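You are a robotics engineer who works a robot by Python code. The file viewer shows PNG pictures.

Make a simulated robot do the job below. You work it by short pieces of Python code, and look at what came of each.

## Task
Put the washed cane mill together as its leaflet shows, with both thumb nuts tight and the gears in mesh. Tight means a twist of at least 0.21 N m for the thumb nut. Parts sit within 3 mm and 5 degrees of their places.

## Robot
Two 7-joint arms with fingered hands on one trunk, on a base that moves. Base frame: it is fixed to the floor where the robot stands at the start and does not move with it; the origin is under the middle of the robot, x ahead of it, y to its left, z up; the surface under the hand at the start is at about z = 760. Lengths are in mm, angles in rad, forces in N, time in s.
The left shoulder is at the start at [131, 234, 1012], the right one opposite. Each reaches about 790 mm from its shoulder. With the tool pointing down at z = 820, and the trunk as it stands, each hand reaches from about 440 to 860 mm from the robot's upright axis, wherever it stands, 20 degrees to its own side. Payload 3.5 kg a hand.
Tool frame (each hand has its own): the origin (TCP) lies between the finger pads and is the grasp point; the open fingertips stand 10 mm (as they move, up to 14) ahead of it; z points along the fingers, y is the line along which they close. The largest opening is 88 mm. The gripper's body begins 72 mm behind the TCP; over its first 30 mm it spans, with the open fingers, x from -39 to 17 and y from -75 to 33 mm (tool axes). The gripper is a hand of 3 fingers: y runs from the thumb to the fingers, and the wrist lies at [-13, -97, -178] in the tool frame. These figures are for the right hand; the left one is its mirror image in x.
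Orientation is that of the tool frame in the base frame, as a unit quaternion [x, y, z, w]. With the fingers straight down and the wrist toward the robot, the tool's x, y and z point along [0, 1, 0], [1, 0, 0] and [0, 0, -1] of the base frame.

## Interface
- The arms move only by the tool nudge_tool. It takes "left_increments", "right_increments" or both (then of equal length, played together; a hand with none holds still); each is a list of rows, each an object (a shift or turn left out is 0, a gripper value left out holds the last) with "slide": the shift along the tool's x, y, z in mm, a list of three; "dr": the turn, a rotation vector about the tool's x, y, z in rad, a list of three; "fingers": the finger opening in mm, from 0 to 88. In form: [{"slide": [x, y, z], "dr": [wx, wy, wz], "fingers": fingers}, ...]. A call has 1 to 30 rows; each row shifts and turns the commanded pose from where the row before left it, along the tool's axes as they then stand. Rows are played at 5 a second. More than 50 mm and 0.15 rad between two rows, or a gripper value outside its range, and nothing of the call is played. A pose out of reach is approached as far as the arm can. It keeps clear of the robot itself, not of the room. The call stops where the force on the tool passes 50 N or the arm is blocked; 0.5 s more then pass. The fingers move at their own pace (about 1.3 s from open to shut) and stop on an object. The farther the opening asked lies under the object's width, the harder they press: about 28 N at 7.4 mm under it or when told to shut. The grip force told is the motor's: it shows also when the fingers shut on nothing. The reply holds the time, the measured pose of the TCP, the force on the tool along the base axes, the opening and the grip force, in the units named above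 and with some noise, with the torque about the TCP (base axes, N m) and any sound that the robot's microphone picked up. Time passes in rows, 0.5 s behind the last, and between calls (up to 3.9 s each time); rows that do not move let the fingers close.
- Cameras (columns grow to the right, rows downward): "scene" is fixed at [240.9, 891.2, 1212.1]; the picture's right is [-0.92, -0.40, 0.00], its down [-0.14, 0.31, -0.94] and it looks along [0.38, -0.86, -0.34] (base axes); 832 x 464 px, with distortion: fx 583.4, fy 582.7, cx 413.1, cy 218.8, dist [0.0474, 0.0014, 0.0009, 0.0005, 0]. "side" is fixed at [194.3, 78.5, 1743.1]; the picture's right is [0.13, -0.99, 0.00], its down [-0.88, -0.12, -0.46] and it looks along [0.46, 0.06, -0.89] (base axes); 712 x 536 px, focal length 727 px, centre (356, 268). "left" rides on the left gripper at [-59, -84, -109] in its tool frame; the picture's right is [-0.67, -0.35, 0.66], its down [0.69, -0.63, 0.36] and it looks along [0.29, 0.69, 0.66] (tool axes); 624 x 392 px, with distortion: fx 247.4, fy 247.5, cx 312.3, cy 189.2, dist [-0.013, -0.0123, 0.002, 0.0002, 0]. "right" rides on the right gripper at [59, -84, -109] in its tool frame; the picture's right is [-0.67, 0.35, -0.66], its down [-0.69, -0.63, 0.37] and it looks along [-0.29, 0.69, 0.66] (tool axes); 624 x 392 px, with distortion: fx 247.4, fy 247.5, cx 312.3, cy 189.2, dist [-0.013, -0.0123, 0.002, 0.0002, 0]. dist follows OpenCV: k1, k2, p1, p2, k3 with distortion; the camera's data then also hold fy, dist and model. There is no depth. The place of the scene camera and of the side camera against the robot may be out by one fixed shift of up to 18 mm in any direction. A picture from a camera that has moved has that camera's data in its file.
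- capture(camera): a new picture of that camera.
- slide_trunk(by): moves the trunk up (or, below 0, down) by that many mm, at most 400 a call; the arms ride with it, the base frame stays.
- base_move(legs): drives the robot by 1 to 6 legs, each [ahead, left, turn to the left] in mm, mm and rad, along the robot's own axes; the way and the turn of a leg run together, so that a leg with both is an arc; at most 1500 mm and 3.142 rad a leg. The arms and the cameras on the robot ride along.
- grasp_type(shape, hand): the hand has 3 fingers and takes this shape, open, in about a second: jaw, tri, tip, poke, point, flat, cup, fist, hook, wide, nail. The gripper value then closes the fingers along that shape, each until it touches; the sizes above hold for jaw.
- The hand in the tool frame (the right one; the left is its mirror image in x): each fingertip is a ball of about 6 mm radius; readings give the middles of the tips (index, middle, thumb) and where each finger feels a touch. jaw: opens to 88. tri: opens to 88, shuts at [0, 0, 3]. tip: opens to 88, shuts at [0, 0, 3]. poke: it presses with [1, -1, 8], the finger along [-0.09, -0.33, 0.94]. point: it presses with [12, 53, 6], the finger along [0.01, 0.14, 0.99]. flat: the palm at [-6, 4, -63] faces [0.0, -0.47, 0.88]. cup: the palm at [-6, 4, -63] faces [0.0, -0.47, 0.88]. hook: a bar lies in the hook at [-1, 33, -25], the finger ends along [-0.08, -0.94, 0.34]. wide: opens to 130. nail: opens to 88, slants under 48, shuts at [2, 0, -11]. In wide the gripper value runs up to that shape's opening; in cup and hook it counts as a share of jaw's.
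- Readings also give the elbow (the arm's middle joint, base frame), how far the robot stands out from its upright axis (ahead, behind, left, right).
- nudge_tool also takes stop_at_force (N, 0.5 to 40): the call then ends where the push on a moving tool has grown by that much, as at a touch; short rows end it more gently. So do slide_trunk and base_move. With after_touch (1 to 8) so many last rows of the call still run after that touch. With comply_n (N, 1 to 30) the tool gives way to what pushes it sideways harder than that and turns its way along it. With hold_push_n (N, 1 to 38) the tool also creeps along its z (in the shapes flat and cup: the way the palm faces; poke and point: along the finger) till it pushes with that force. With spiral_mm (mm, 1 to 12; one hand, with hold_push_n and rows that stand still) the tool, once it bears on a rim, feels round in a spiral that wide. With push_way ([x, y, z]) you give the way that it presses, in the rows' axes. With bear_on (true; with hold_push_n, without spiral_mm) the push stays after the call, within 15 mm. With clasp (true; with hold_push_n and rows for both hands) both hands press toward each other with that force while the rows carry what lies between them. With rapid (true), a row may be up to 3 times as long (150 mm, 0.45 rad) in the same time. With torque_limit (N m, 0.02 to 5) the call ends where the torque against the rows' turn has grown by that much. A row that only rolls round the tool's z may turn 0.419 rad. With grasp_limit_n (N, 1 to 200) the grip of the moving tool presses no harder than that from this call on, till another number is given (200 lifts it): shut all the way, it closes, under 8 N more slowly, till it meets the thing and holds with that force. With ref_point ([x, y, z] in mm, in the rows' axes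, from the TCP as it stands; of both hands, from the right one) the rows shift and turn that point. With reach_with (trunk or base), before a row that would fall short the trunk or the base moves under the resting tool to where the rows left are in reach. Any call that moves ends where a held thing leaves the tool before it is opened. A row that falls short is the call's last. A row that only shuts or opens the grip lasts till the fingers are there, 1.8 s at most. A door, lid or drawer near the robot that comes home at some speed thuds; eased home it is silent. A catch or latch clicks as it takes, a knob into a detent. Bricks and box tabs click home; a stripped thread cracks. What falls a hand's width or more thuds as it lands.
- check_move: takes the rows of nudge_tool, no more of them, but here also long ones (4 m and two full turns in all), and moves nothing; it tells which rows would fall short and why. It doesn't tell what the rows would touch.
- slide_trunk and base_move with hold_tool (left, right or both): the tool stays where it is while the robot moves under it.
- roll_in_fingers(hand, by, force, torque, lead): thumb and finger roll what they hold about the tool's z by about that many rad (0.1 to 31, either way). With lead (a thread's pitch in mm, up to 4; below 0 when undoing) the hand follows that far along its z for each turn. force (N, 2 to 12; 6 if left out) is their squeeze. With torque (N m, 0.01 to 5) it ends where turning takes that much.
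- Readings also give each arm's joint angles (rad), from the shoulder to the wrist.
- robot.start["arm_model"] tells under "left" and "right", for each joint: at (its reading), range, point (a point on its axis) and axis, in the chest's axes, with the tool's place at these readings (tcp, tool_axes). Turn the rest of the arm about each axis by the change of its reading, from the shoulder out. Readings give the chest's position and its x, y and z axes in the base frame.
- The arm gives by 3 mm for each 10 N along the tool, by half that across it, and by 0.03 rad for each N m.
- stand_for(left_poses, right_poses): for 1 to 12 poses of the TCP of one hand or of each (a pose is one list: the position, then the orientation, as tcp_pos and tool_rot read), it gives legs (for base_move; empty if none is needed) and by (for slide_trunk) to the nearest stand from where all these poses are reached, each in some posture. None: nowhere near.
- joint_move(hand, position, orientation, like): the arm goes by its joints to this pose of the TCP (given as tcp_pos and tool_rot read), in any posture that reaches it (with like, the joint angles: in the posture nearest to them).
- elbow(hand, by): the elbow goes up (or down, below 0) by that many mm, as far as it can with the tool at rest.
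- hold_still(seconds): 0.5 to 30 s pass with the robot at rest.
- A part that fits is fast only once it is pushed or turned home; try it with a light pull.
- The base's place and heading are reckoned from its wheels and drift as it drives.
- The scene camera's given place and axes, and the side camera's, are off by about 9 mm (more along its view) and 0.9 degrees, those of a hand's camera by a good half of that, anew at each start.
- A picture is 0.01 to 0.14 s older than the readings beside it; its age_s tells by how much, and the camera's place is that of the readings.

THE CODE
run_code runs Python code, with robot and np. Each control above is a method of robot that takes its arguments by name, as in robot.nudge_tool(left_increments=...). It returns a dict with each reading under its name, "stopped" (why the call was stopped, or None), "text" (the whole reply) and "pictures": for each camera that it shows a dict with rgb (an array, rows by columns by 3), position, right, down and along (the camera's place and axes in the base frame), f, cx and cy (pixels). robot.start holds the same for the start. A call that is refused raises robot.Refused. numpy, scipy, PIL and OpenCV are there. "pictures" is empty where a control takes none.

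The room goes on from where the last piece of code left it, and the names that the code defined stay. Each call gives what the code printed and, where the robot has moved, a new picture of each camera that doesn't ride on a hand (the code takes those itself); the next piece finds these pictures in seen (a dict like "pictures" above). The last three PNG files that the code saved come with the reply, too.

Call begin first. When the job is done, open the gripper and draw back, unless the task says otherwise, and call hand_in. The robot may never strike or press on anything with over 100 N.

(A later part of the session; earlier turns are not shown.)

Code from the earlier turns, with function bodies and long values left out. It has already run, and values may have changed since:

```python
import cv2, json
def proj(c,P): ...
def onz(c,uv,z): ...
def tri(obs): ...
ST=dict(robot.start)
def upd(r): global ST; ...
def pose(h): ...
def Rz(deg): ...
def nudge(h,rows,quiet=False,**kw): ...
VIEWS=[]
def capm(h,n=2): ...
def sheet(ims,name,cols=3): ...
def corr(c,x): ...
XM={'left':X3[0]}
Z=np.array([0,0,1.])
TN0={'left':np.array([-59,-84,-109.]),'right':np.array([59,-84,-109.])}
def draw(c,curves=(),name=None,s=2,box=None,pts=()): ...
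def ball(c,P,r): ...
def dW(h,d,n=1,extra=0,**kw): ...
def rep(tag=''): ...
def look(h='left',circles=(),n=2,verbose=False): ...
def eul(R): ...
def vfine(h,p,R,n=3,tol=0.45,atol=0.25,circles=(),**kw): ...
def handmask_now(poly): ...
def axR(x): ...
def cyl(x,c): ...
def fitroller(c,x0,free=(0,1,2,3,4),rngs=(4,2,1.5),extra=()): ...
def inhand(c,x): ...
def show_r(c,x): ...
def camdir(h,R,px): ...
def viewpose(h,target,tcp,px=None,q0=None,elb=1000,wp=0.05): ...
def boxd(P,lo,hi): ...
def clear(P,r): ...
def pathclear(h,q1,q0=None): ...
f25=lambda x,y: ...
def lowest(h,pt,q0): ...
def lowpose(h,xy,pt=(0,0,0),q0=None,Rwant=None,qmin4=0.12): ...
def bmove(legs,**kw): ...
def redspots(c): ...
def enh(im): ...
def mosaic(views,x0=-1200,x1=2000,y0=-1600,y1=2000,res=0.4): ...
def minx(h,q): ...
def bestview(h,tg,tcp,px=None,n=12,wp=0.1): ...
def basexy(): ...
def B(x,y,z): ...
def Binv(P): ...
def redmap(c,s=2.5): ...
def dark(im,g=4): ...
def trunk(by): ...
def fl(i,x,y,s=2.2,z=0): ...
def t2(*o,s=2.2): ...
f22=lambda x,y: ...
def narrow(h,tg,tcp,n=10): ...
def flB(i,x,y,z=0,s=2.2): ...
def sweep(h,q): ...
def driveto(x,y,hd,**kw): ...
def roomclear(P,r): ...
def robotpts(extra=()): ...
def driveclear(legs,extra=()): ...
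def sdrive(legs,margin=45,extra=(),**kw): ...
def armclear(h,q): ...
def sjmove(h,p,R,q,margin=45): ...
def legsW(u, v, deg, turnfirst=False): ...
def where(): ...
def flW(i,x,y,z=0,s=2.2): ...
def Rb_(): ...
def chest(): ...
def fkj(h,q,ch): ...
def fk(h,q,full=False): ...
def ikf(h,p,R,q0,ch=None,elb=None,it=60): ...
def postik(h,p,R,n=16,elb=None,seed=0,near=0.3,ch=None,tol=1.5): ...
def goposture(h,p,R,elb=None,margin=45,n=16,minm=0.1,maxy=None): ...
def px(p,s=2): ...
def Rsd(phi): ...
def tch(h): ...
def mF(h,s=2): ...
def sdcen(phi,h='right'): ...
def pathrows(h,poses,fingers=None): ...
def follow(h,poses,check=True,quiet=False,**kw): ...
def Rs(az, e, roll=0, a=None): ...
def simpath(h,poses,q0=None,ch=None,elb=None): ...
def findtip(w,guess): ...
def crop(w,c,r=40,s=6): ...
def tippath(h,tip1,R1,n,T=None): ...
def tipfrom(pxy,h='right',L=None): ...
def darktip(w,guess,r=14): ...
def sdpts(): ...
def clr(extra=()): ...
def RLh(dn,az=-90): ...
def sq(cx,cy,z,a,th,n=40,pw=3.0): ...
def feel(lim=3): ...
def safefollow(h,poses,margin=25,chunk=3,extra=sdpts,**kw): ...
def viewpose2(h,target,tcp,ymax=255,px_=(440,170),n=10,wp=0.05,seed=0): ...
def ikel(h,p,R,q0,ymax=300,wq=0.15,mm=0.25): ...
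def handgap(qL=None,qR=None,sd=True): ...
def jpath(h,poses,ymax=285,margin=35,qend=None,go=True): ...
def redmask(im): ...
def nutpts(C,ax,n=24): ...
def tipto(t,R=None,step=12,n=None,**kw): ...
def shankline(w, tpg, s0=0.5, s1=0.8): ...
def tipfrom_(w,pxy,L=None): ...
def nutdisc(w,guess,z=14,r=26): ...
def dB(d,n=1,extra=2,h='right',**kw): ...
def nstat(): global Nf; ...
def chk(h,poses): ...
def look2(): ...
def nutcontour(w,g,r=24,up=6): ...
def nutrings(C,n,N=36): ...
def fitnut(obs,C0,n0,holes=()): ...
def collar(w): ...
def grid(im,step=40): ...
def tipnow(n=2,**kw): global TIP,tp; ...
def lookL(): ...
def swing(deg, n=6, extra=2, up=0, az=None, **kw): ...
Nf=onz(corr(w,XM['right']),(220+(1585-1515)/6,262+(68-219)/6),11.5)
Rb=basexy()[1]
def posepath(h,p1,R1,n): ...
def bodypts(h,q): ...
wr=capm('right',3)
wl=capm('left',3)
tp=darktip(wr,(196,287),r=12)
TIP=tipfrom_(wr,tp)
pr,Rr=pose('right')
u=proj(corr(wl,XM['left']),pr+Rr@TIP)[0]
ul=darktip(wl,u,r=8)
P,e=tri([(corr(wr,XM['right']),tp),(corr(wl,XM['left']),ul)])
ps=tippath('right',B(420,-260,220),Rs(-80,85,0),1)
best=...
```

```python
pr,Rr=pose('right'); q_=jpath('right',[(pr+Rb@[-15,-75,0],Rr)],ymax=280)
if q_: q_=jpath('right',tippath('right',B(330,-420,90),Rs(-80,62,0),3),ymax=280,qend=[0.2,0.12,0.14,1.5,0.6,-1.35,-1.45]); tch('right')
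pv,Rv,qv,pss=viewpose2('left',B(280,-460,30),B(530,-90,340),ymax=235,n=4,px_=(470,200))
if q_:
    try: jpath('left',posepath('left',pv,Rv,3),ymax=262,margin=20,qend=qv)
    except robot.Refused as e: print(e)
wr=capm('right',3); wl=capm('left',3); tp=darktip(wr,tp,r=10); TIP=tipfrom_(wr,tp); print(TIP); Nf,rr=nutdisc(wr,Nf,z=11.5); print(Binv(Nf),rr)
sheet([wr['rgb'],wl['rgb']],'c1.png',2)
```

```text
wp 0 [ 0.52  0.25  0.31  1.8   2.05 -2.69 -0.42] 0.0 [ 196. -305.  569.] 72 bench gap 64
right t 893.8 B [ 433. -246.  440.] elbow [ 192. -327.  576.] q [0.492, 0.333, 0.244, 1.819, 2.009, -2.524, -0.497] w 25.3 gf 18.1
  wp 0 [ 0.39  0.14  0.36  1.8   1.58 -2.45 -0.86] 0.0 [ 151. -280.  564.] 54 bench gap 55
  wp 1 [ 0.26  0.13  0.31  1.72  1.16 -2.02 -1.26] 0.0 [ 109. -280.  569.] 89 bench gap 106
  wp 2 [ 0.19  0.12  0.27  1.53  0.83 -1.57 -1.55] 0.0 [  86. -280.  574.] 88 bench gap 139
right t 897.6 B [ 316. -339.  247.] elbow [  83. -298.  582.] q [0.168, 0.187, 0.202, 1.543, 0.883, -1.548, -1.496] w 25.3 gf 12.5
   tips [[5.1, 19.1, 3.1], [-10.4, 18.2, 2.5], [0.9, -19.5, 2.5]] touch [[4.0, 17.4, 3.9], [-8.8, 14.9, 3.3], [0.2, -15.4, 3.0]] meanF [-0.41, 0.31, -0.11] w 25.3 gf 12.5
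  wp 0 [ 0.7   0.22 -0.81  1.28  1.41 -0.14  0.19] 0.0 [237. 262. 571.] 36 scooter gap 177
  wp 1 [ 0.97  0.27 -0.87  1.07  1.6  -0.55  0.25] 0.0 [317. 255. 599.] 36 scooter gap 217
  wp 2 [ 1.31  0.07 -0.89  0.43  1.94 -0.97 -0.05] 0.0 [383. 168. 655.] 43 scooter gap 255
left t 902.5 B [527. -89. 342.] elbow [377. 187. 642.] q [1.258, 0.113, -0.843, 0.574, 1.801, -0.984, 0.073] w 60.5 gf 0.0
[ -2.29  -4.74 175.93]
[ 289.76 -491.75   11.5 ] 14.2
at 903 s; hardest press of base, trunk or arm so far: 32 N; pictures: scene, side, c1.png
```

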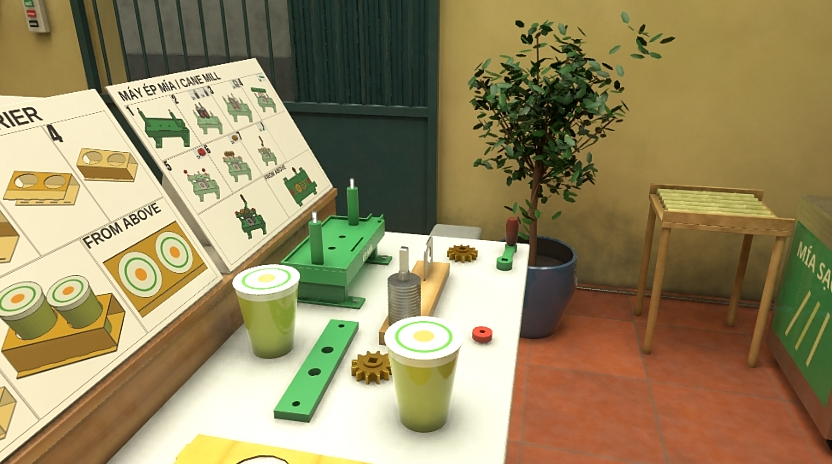

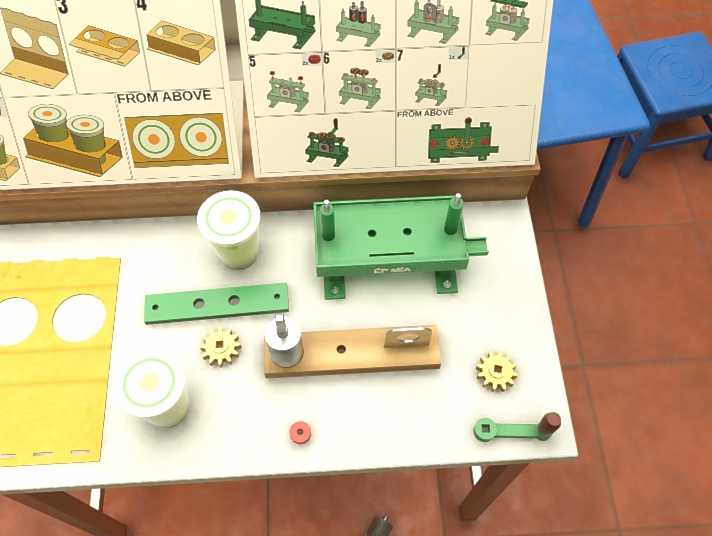

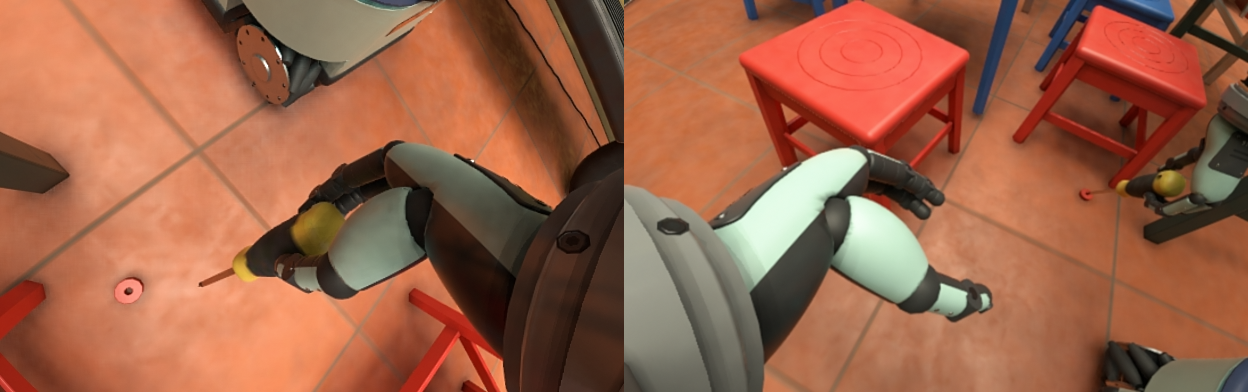

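```python
AZ=-78; hd=Rb@Rz(AZ)@np.array([1,0,0.]); sd_=np.cross(Z,hd)
tipto(Nf+sd_*24+[0,0,8],Rs(AZ,62,0),step=15); nudge('right',[{},{}],quiet=True)
def caltip(r=6):
    global K0,TP0,tp,TIP
    w=capm('right',3); tp=darktip(w,tp,r=r); K0=collar(w); TP0=tp.copy(); TIP=tipfrom_(w,tp); return w
def tipnow(n=2,**kw):
    global TIP,tp
    w=capm('right',n); k=collar(w); tp=TP0+np.array([[1.8,0.0],[-0.15,1.65]])@(k-K0); TIP=tipfrom_(w,tp); p,R=pose('right'); w['tp']=tp; return w,p+R@TIP
w=caltip(); ims_=[crop(w,tp,30,7)]; print(tp,TIP)
if clr()[0]<45: upd(robot.elbow(hand='right',by=-12))
Nf,rr=nutdisc(w,Nf,z=11.5); tipto(Nf+[0,0,5],step=6); nudge('right',[{},{}],quiet=True)
for k in range(2):
    w,t=tipnow(); Nf,rr=nutdisc(w,Nf,z=11.5); er=Rb.T@(Nf+[0,0,2.5]-hd*1-t); print(er.round(1),rr); dB(er,n=2)
look2()
dB(Rb.T@(hd*2)+[0,0,-7.5],n=4,extra=3,stop_at_force=2); look2()
dB(Rb.T@(hd*32),n=8,extra=3,stop_at_force=2); look2(); print(clr(),Binv(ST['right_elbow']))
sheet(ims_,'c1.png',4)
```

```text
tip [ 312.5 -487.8   18.4] elbow [ 122. -337.  576.] (40, 'bench') F [-0.4, 0.5, 0.6] w/gf 26.9 12.7 
[201.11 283.48] [ -4.83  -3.4  175.92]
tip [ 289.3 -492.5   18.4] elbow [ 103. -316.  579.] (49, 'benchlegFR') F [0.0, 0.5, 0.0] w/gf 26.7 12.5 
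[ 4.6  3.5 -4.8] 13.9
[-0.9 -0.1  0.1] 14.0
   tip [ 290.4 -490.3   14.8] e 61.2 TIP [ -2.3  -6.7 175.9] F [0.15, -0.04, -0.14] fing [19.1, 19.0, -18.7] 12.0
   tip [ 290.3 -492.3    6.2] e 61.9 TIP [ -0.6  -4.5 175.9] F [0.27, 0.14, 0.33] fing [19.1, 19.3, -20.1] 12.7
   tip [ 294.9 -507.6    6.5] e 61.9 TIP [ -1.7  -4.4 175.9] F [0.27, 0.14, 0.33] fing [19.1, 19.1, -20.1] 13.8
(45, 'benchlegFR') [ 126.19 -324.17  576.4 ]
at 913 s; hardest press of base, trunk or arm so far: 32 N; pictures: scene, side, c1.png
```

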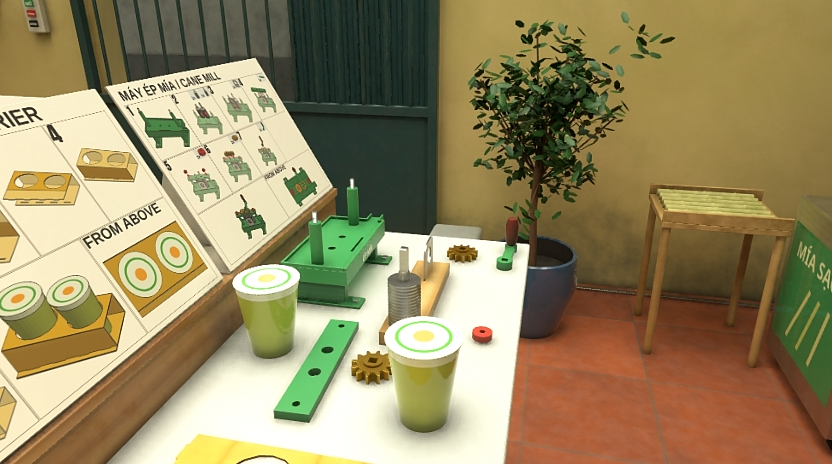

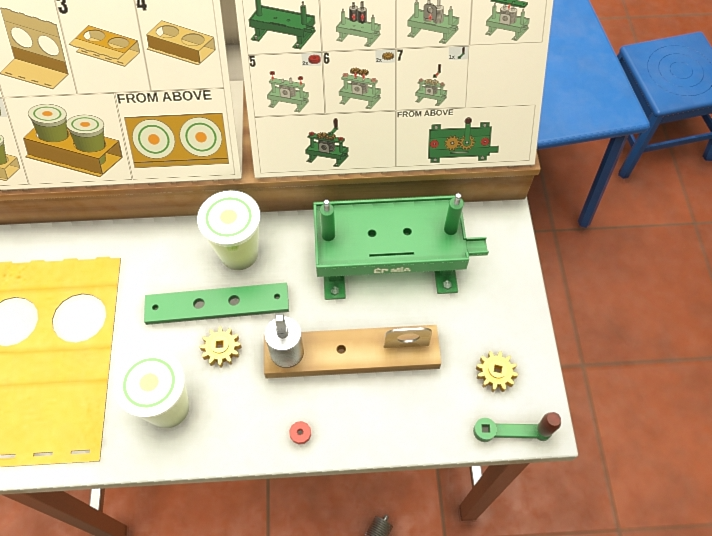

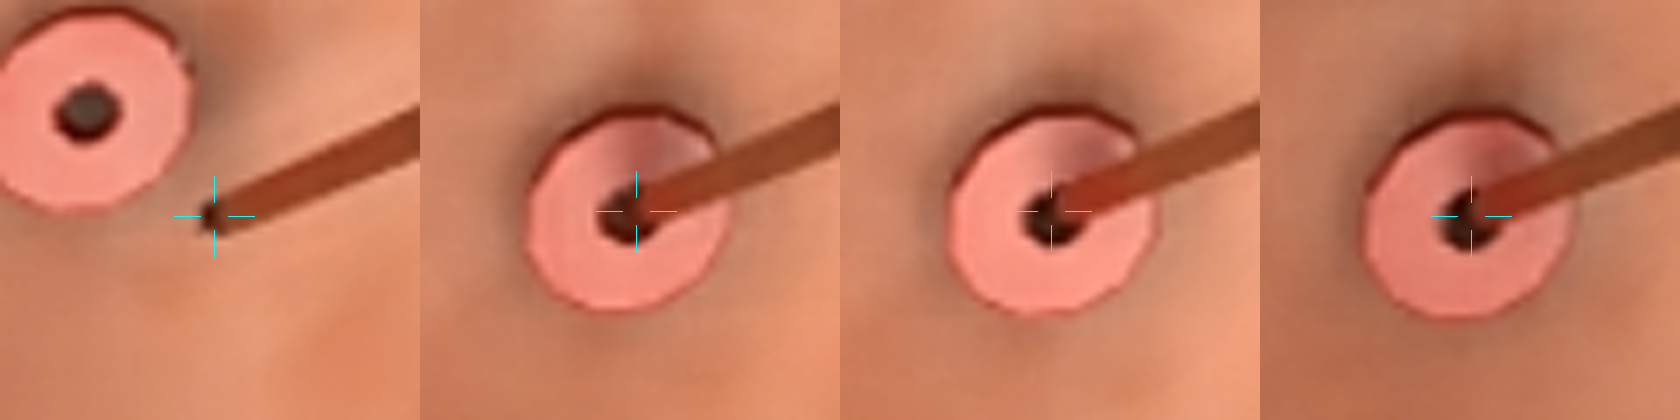

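```python
ims_=[]; lims=[]
def slope(): return np.degrees(np.arcsin(-(pose('right')[1]@TIP)[2]/np.linalg.norm(TIP)))
def dragtilt(drag,e_,zt,n=6):
    p,R=pose('right'); t=p+R@TIP; tg=t-hd*drag; tg[2]=zt
    r=follow('right',tippath('right',tg,Rs(AZ,e_,0),n),quiet=True,stop_at_force=3)
    if r is None: return False
    st=r['stopped']; nudge('right',[{},{},{}],quiet=True); look2(); lookL()
    if st: print(st)
    return not st and ST['right_mean force'][2]<1.5
for a_ in((5,62,4.5),(6,61,1.5),(3,56,1),(3,51,1)):
    if not dragtilt(*a_): break
sheet(ims_+lims,'c1.png',len(ims_))
```

```text
tip [ 295.2 -502.     5.9] e 61.7 TIP [ -3.3  -5.4 175.9] F [0.08, 0.12, -0.09] fing [19.1, 19.1, -20.1] 12.5
   tip [ 294.  -499.3    1.9] e 60.3 TIP [ -2.5  -6.6 175.9] F [-0.18, 0.15, 0.2] fing [19.6, 19.1, -20.1] 12.8
   tip [ 294.7 -497.2    2. ] e 55.7 TIP [ -3.8  -7.3 175.8] F [-0.2, -0.27, -0.21] fing [20.4, 20.0, -19.1] 13.1
   tip [ 295.2 -497.8    3.1] e 49.3 TIP [ -3.2 -13.  175.5] F [-0.15, 0.08, -0.45] fing [20.4, 18.7, -18.7] 12.3
at 922 s; hardest press of base, trunk or arm so far: 32 N; pictures: scene, side, c1.png
```

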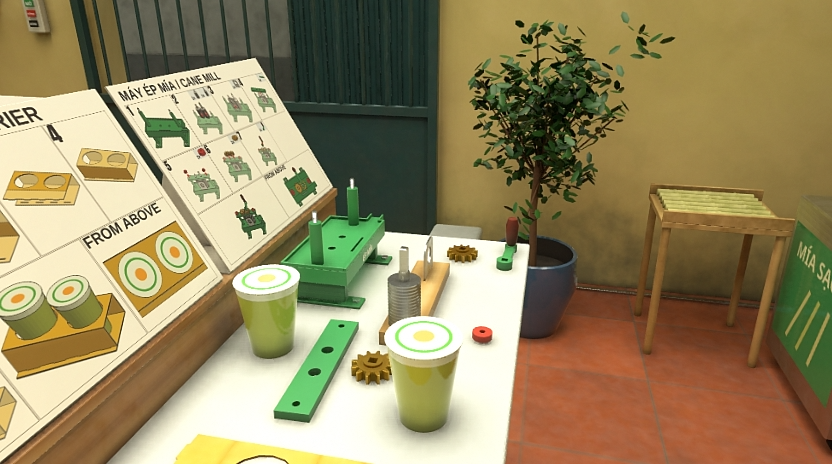

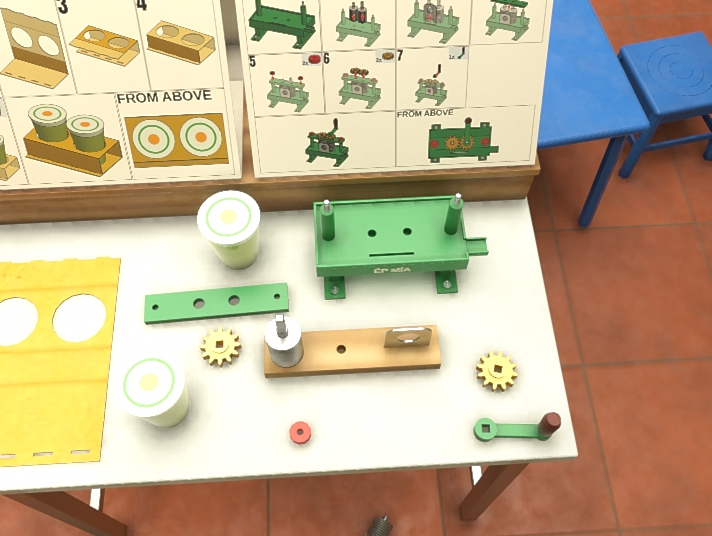

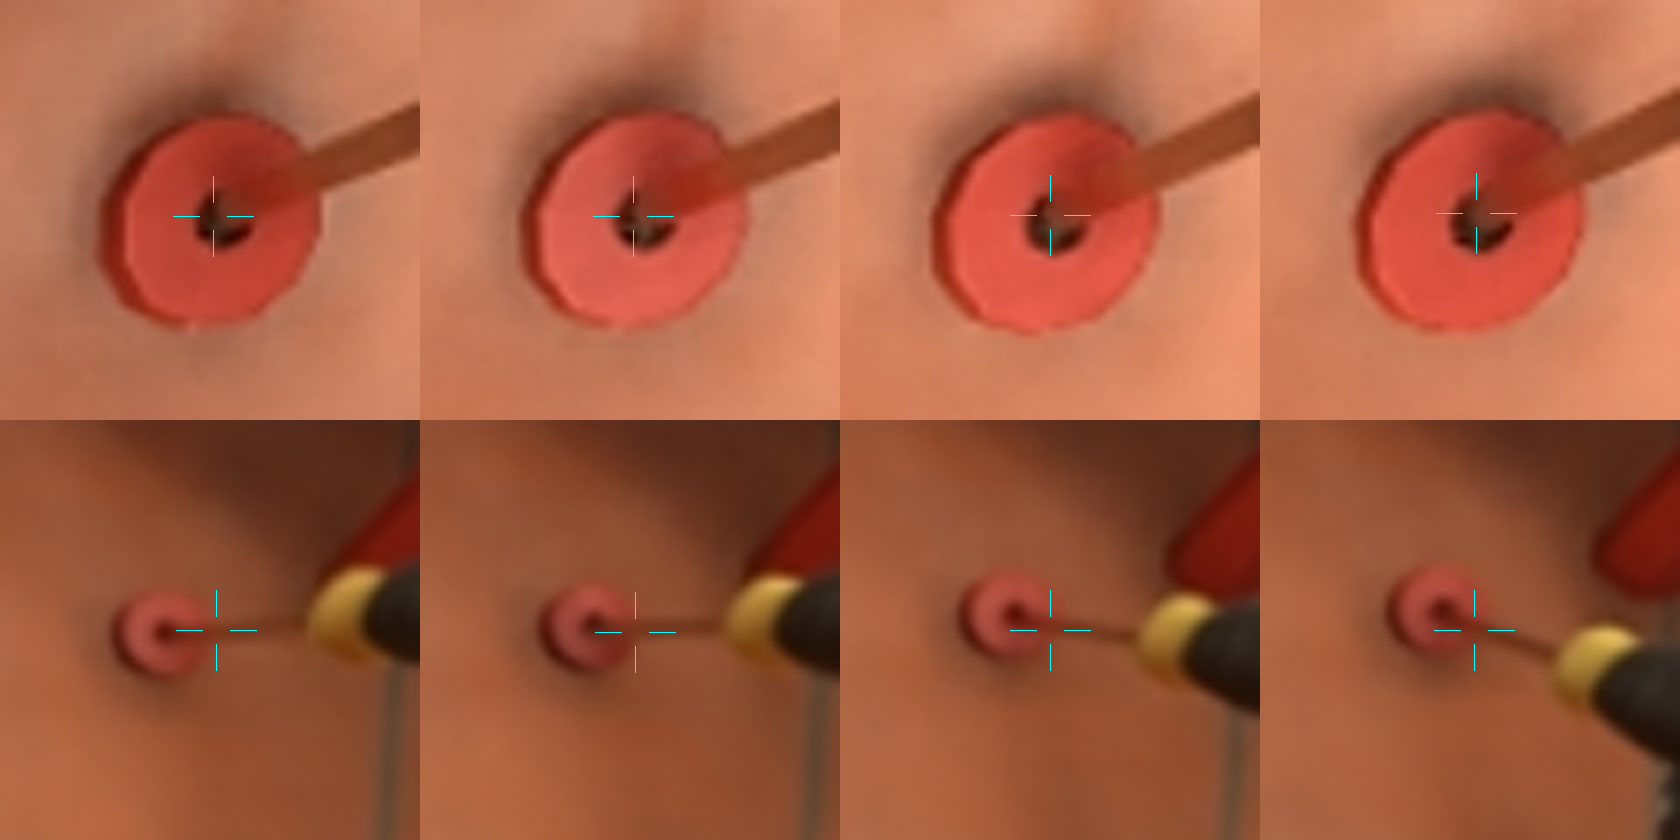

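```python
ims_=[]; lims=[]
for a_ in((4,45,2.5),(4,40,3),(3,36,3.5),(2,33,4)):
    if not dragtilt(*a_): break
sheet(ims_+lims,'c1.png',len(ims_)); print(ST['right_joint angles'],Binv(pose('right')[0]))
```

```text
tip [ 295.3 -493.3    5.3] e 44.8 TIP [ -4.1 -13.7 175.4] F [-0.2, -0.14, 0.21] fing [18.4, 19.0, -19.1] 12.3
   tip [ 295.1 -490.8    6.1] e 38.9 TIP [ -4.3 -16.5 175.2] F [-0.76, 0.01, 0.26] fing [18.4, 19.0, -19.1] 12.8
   tip [ 297.7 -491.1    5.2] e 34.6 TIP [ -7.  -20.5 174.7] F [-0.05, 0.4, 1.31] fing [18.4, 20.2, -18.6] 12.7
   tip [ 295.6 -489.8    5.2] e 32.5 TIP [ -6.2 -21.7 174.6] F [0.13, 0.23, 1.3] fing [18.4, 19.3, -19.3] 12.4
[0.469, 0.105, 0.056, 0.517, -0.248, -0.538, -1.176] [ 266.07 -344.4    99.9 ]
at 932 s; hardest press of base, trunk or arm so far: 32 N; pictures: scene, side, c1.png
```

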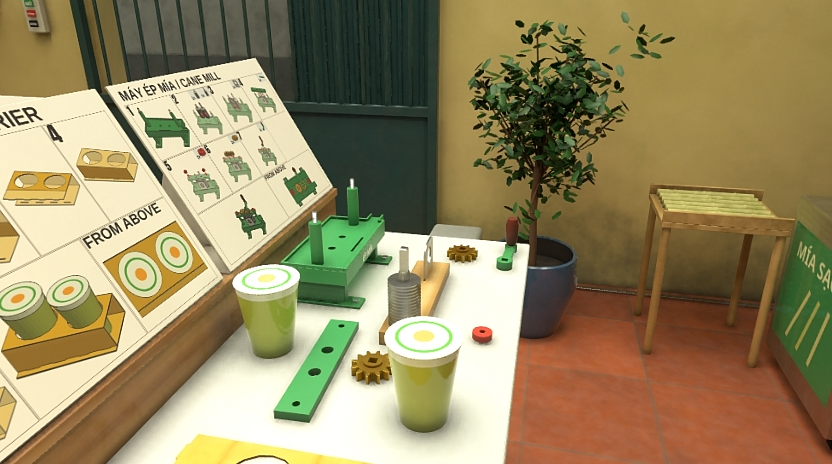

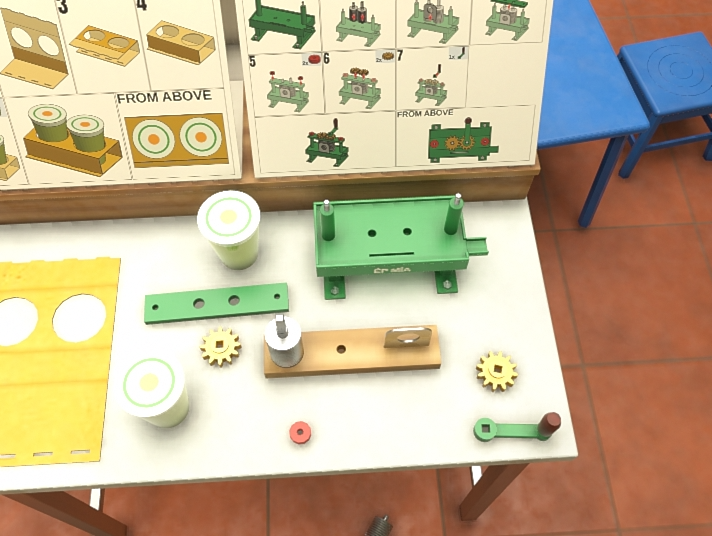

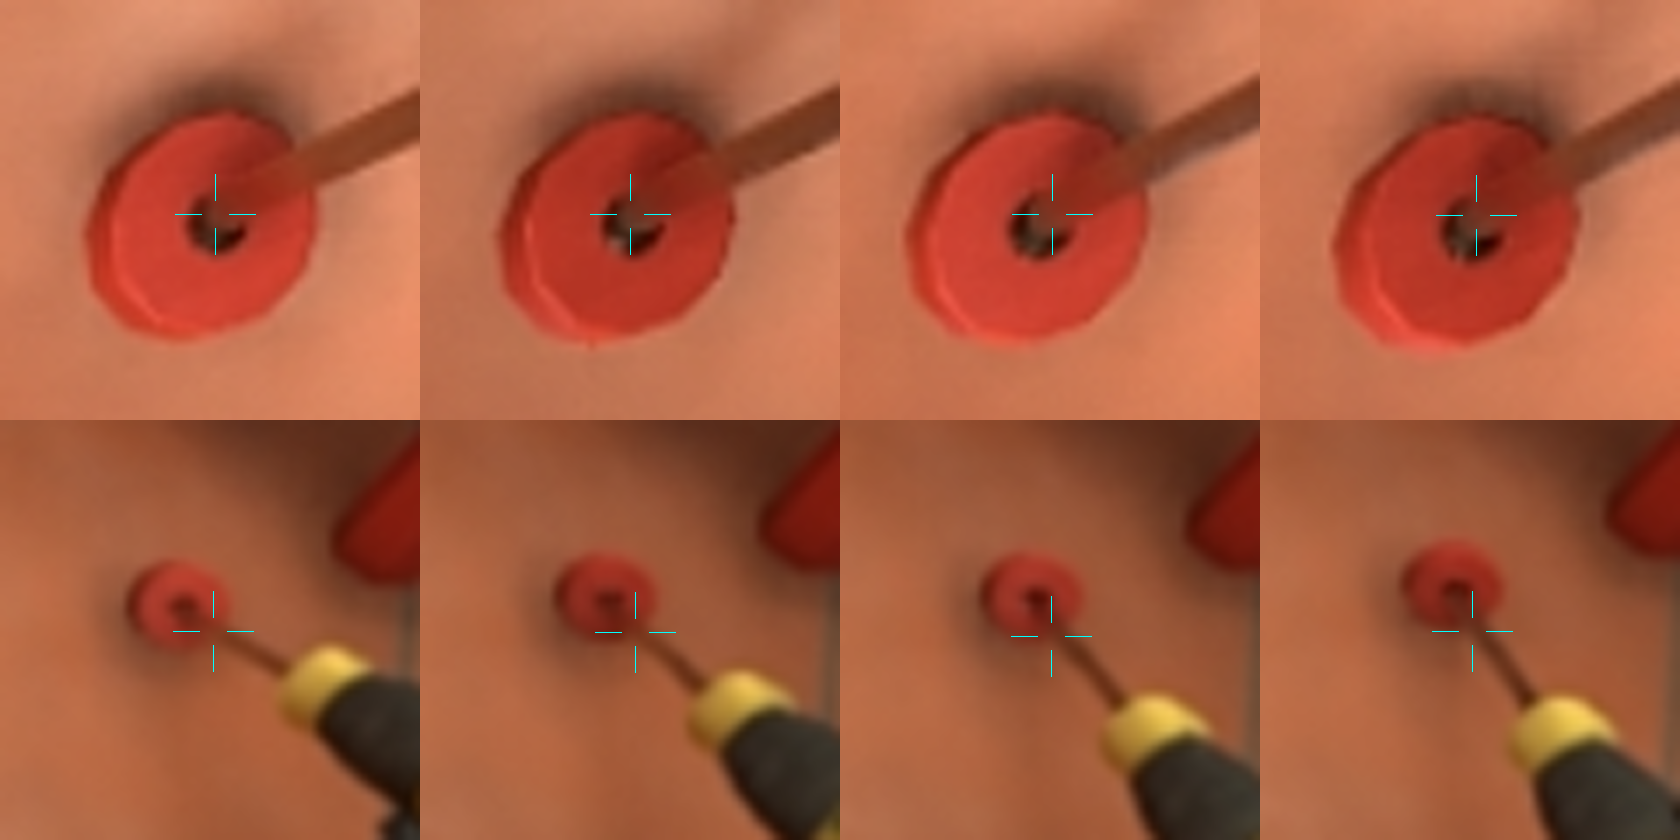

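```python
ims_=[]; lims=[]
dB((0,0,2.0),n=2,extra=4); look2(); lookL()
for k in range(3):
    dB(Rb.T@(-sd_*16+hd*3)+[0,0,-0.7],n=6,extra=4,stop_at_force=3); look2(); lookL()
    if ST['right_mean force'][2]>1.5: break
sheet(ims_+lims,'c1.png',len(ims_)); print(ST['right_joint angles'],Binv(pose('right')[0]))
```

```text
tip [ 295.9 -489.7    5.3] e 32.3 TIP [ -6.7 -22.8 174.4] F [-0.43, -0.36, 0.16] fing [18.4, 19.3, -18.6] 12.1
   tip [ 294.7 -493.9    6.7] e 32.1 TIP [-19.8 -22.5 173.5] F [0.31, 0.14, 1.41] fing [18.4, 19.3, -19.5] 12.8
   tip [ 294.7 -494.1    5.2] e 32.1 TIP [-35.6 -21.4 171.2] F [0.58, 0.14, 1.26] fing [18.4, 19.3, -20.3] 12.6
   tip [ 293.3 -492.6    3.9] e 32.9 TIP [-49.9 -16.6 168.1] F [0.32, -0.14, 0.9] fing [18.4, 19.0, -20.3] 12.5
[0.358, 0.126, 0.037, 0.586, -0.232, -0.482, -1.211] [ 222.19 -362.77   99.5 ]
at 940 s; hardest press of base, trunk or arm so far: 32 N; pictures: scene, side, c1.png
```

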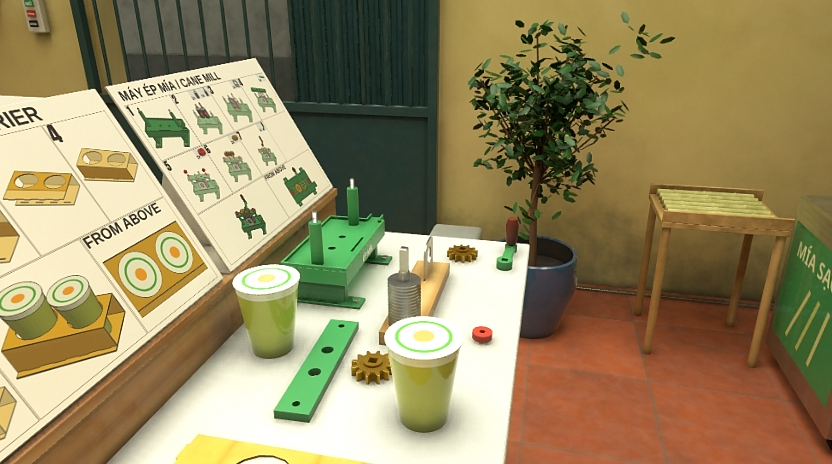

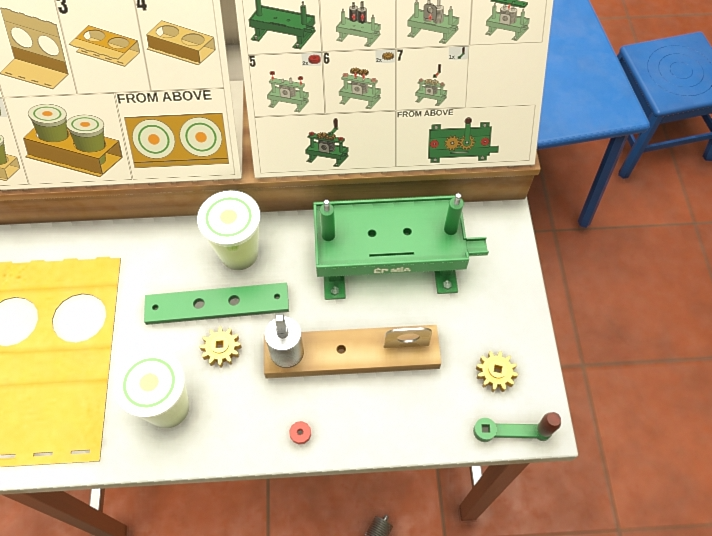

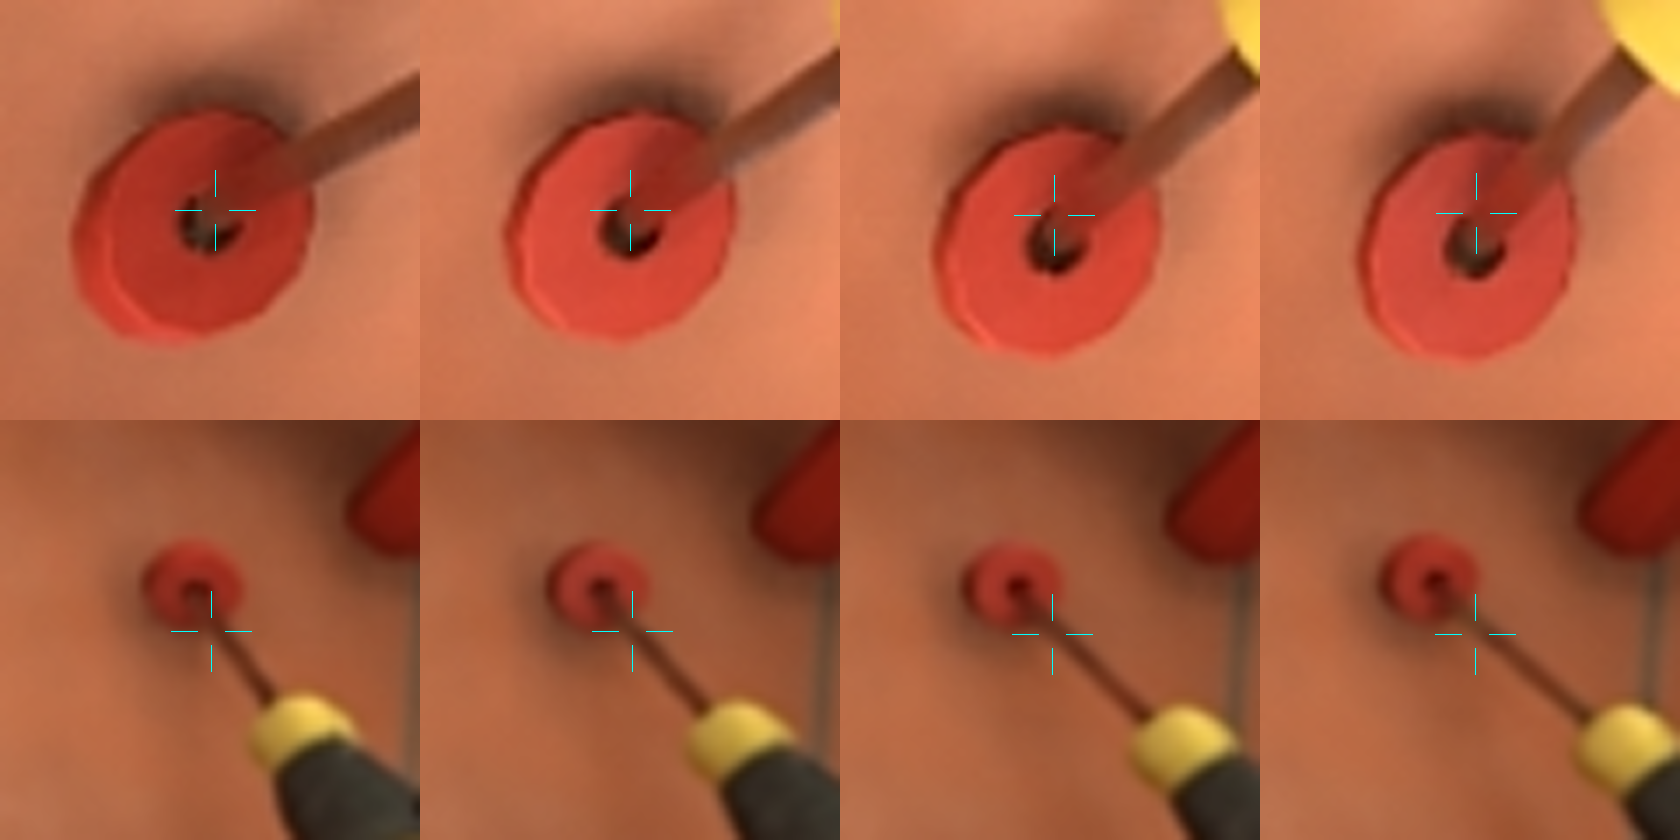

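```python
def holepx(w,g,r=5,sig=1.0):
    G=cv2.GaussianBlur(w['rgb'][...,0].astype(np.float32),(0,0),sig); x,y=int(round(g[0])),int(round(g[1])); s=G[y-r:y+r+1,x-r:x+r+1]; j,i=np.unravel_index(s.argmin(),s.shape)
    yy,xx=np.mgrid[:2*r+1,:2*r+1]; ww=np.clip(s.min()+14-s,0,None)*(np.hypot(xx-i,yy-j)<2.6); return np.array([x-r+(ww*xx).sum()/ww.sum(),y-r+(ww*yy).sum()/ww.sum()])
R_=[v for v in VIEWS[-26:] if v['cam']=='right' and 'tp' in v][-12:]; offs=[(1.4,1.3),(1.8,1),(1,1.4),(.9,1.3),(.2,1.4),(.2,1.5),(-1.4,1.4),(-.6,1.6),(-.7,1.6),(-.1,2.6),(.3,4),(-.3,5)]
for v,o in zip(R_,offs):
    l=VIEWS[v['id']+1]; p,R=v['tool']; cr=corr(v,XM['right']); cl_=corr(l,XM['left']); ur=v['tp']+o
    g=proj(cl_,onz(cr,ur,16))[0]; ul=holepx(l,g,r=3); P,e=tri([(cr,ur),(cl_,ul)]); T=tipfrom_(v,v['tp'])
    print(v['id'],Binv(P).round(1),e,'dist from grip',round(np.linalg.norm(P-p),1),'tool',(R.T@(P-p)).round(1),'TIP',T.round(1))
```

```text
274 [ 294.5 -499.9   12.7] [1.4, 1.4] dist from grip 169.0 tool [ -3.   -6.4 168.8] TIP [ -3.3  -5.4 175.9]
276 [ 292.8 -496.2   12.5] [0.8, 0.8] dist from grip 165.2 tool [ -1.9  -8.7 165. ] TIP [ -2.5  -6.6 175.9]
278 [ 293.  -493.9   13.5] [0.6, 0.6] dist from grip 164.5 tool [ -2.6 -10.4 164.2] TIP [ -3.8  -7.3 175.8]
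280 [ 292.8 -493.    13.7] [1.4, 1.4] dist from grip 164.6 tool [ -1.7 -15.1 163.9] TIP [ -3.2 -13.  175.5]
282 [ 292.4 -488.    15. ] [1.8, 1.8] dist from grip 165.0 tool [ -2.2 -15.6 164.3] TIP [ -4.1 -13.7 175.4]
284 [ 292.2 -484.1   15.1] [2.3, 2.3] dist from grip 164.8 tool [ -2.5 -17.9 163.8] TIP [ -4.3 -16.5 175.2]
286 [ 292.8 -483.6   16.8] [1.6, 1.6] dist from grip 162.7 tool [ -3.5 -23.7 160.9] TIP [ -7.  -20.5 174.7]
288 [ 292.  -482.2   15.2] [1.7, 1.7] dist from grip 163.8 tool [ -3.8 -24.2 161.9] TIP [ -6.2 -21.7 174.6]
290 [ 292.2 -482.    15.5] [1.7, 1.7] dist from grip 163.6 tool [ -4.1 -25.3 161.6] TIP [ -6.7 -22.8 174.4]
292 [ 292.  -486.8   15.1] [2.6, 2.6] dist from grip 165.2 tool [-18.1 -24.3 162.4] TIP [-19.8 -22.5 173.5]
294 [ 291.9 -487.    16.4] [1.9, 1.9] dist from grip 163.7 tool [-33.8 -25.1 158.2] TIP [-35.6 -21.4 171.2]
296 [ 289.9 -486.6   16.1] [1.6, 1.6] dist from grip 164.0 tool [-47.4 -21.8 155.5] TIP [-49.9 -16.6 168.1]
at 940 s; hardest press of base, trunk or arm so far: 32 N; pictures: none, as the robot has not moved
```

```python
ims_=[]; lims=[]
def truetip(w,o,r=3):
    global TP0,K0,tp,TIP
    # re-anchor the tip estimate on the hole's mouth (12 mm behind the tip)
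    u=w['tp']+np.array(o); T=tipfrom_(w,u,L=164.); g=np.array([-1,0,2.5]); TIP=g+(T-g)*(173.5/161.5); p,R=w['tool']; tp=proj(corr(w,XM['right']),p+R@TIP)[0]; TP0=tp.copy(); K0=collar(w)
for k in range(3):
    dB(Rb.T@(sd_*15-hd*2)+[0,0,0.3],n=6,extra=4,stop_at_force=3); w,t=look2(); lookL()
sheet(ims_+lims,'c1.png',len(ims_)); print(ST['right_joint angles'],Binv(pose('right')[0]))
for e_ in(31,30,29,28,27):
    p,R=pose('right'); print(e_,chk('right',tippath('right',p+R@TIP,Rs(AZ,e_,0),2))[:110])
```

```text
tip [ 295.1 -494.5    5. ] e 32.0 TIP [-37.8 -21.8 170.6] F [0.78, 0.46, 1.12] fing [18.4, 18.6, -19.6] 12.2
   tip [ 295.9 -494.8    4.2] e 32.2 TIP [-23.4 -22.4 173.1] F [0.01, 0.42, 0.72] fing [18.4, 18.6, -20.2] 12.4
   tip [ 296.8 -493.4    5.3] e 32.1 TIP [ -9.8 -23.2 174.2] F [0.01, 0.19, 0.94] fing [18.4, 18.6, -19.9] 12.1
[0.475, 0.115, 0.042, 0.497, -0.243, -0.52, -1.173] [ 263.99 -347.88   98.8 ]
31 ok
30 ok
29 would fall short: row 2 (row 2: the arm is stretched; short by 4.0 mm and 0.017 rad; no clear posture reaches 
28 would fall short: row 2 (row 2: the arm is stretched; short by 7.0 mm and 0.035 rad; no clear posture reaches 
27 would fall short: row 2 (row 2: the arm is stretched; short by 10.0 mm and 0.052 rad; no clear posture reaches
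at 947 s; hardest press of base, trunk or arm so far: 32 N; pictures: scene, side, c1.png
```

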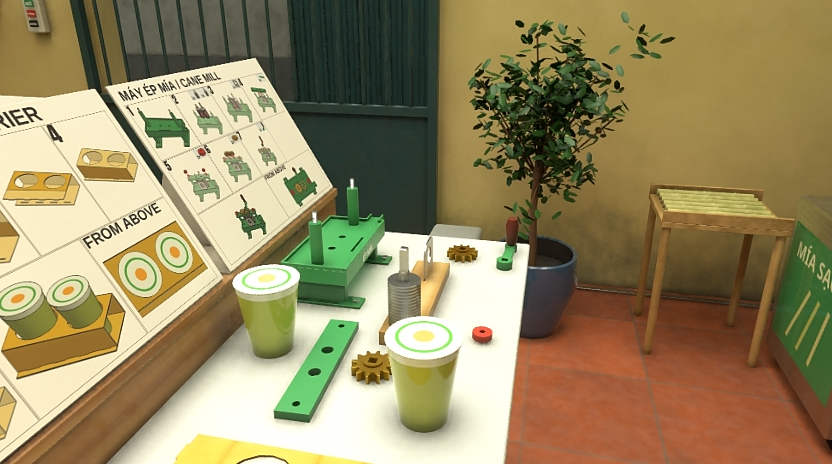

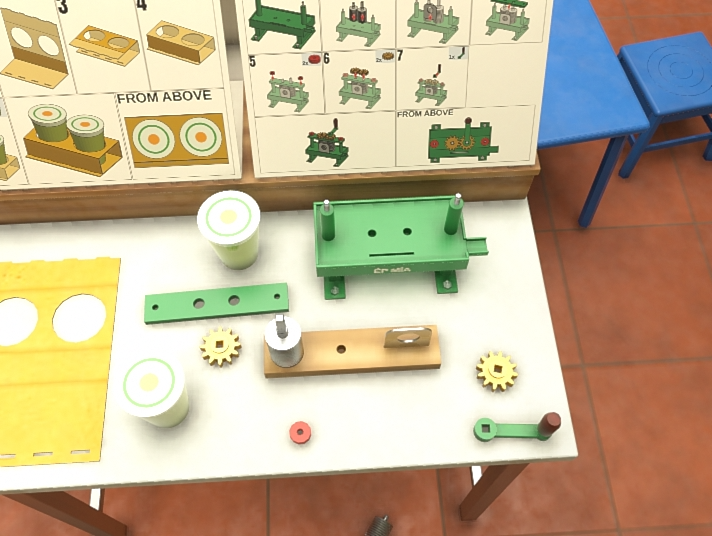

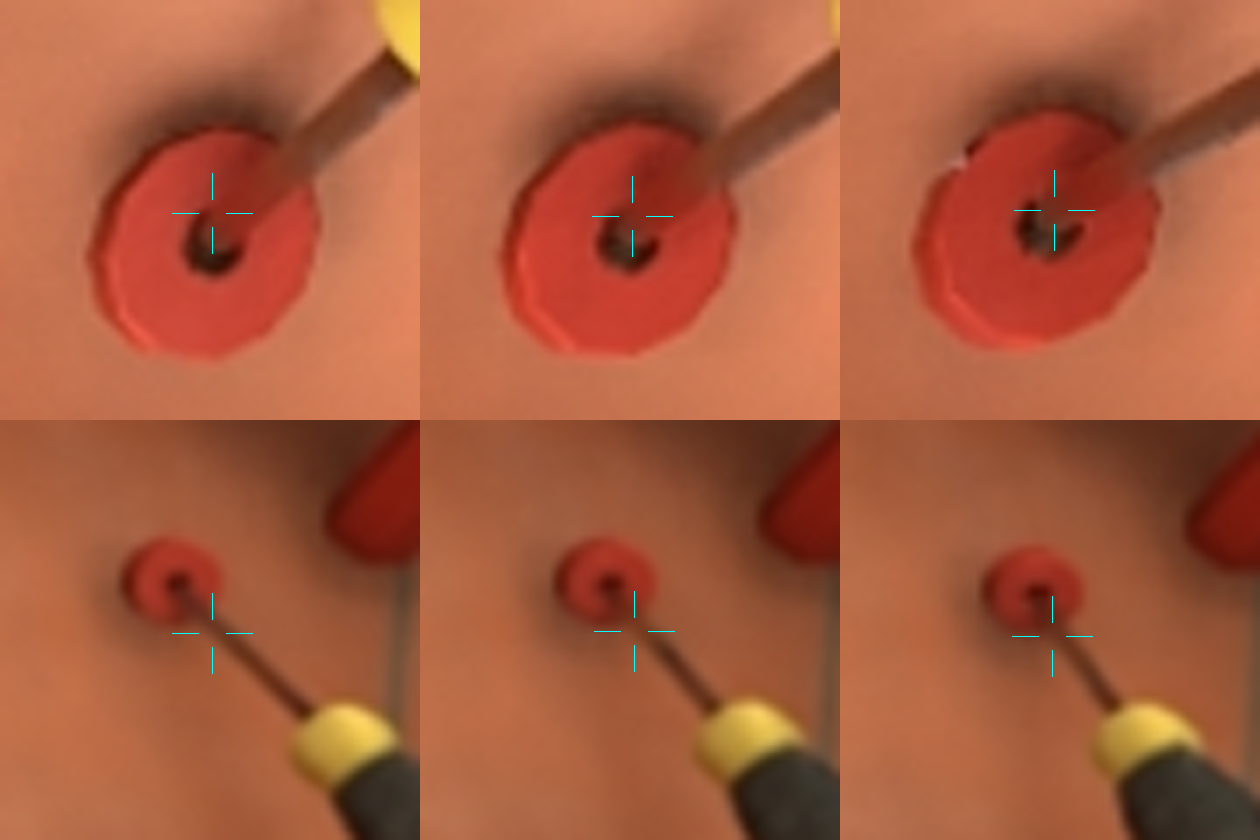

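```python
ims_=[]; lims=[]
p,R=pose('right'); t=p+R@TIP; follow('right',tippath('right',t+[0,0,0.5],Rs(AZ,30.2,0),3),quiet=True); nudge('right',[{},{}],quiet=True); look2(); lookL()
for d_ in(1.2,1.2,1.5):
    swing(d_,n=2,extra=3); look2(); lookL()
sheet(ims_+lims,'c1.png',len(ims_)); print(ST['right_joint angles'],Binv(pose('right')[0]))
```

```text
tip [ 293.6 -494.     5.1] e 30.5 TIP [ -5.6 -22.5 174.5] F [0.25, 1.01, 0.51] fing [18.4, 18.6, -19.3] 12.7
   tip [ 297.2 -496.7    7.8] e 30.6 TIP [ -8.9 -19.3 174.7] F [0.03, -0.02, -0.09] fing [18.4, 18.6, -20.6] 12.6
   tip [ 297.  -500.8    7.6] e 30.5 TIP [ -7.3 -15.8 175.2] F [0.0, 0.33, -0.09] fing [18.4, 18.6, -20.6] 12.7
   tip [ 305.2 -503.7    9.1] e 30.9 TIP [-16.6 -10.8 175. ] F [0.34, 0.27, -0.01] fing [18.4, 18.6, -20.6] 13.3
[0.565, 0.115, -0.002, 0.318, -0.515, -0.499, -0.853] [ 267.91 -357.27   99.5 ]
at 954 s; hardest press of base, trunk or arm so far: 32 N; pictures: scene, side, c1.png
```

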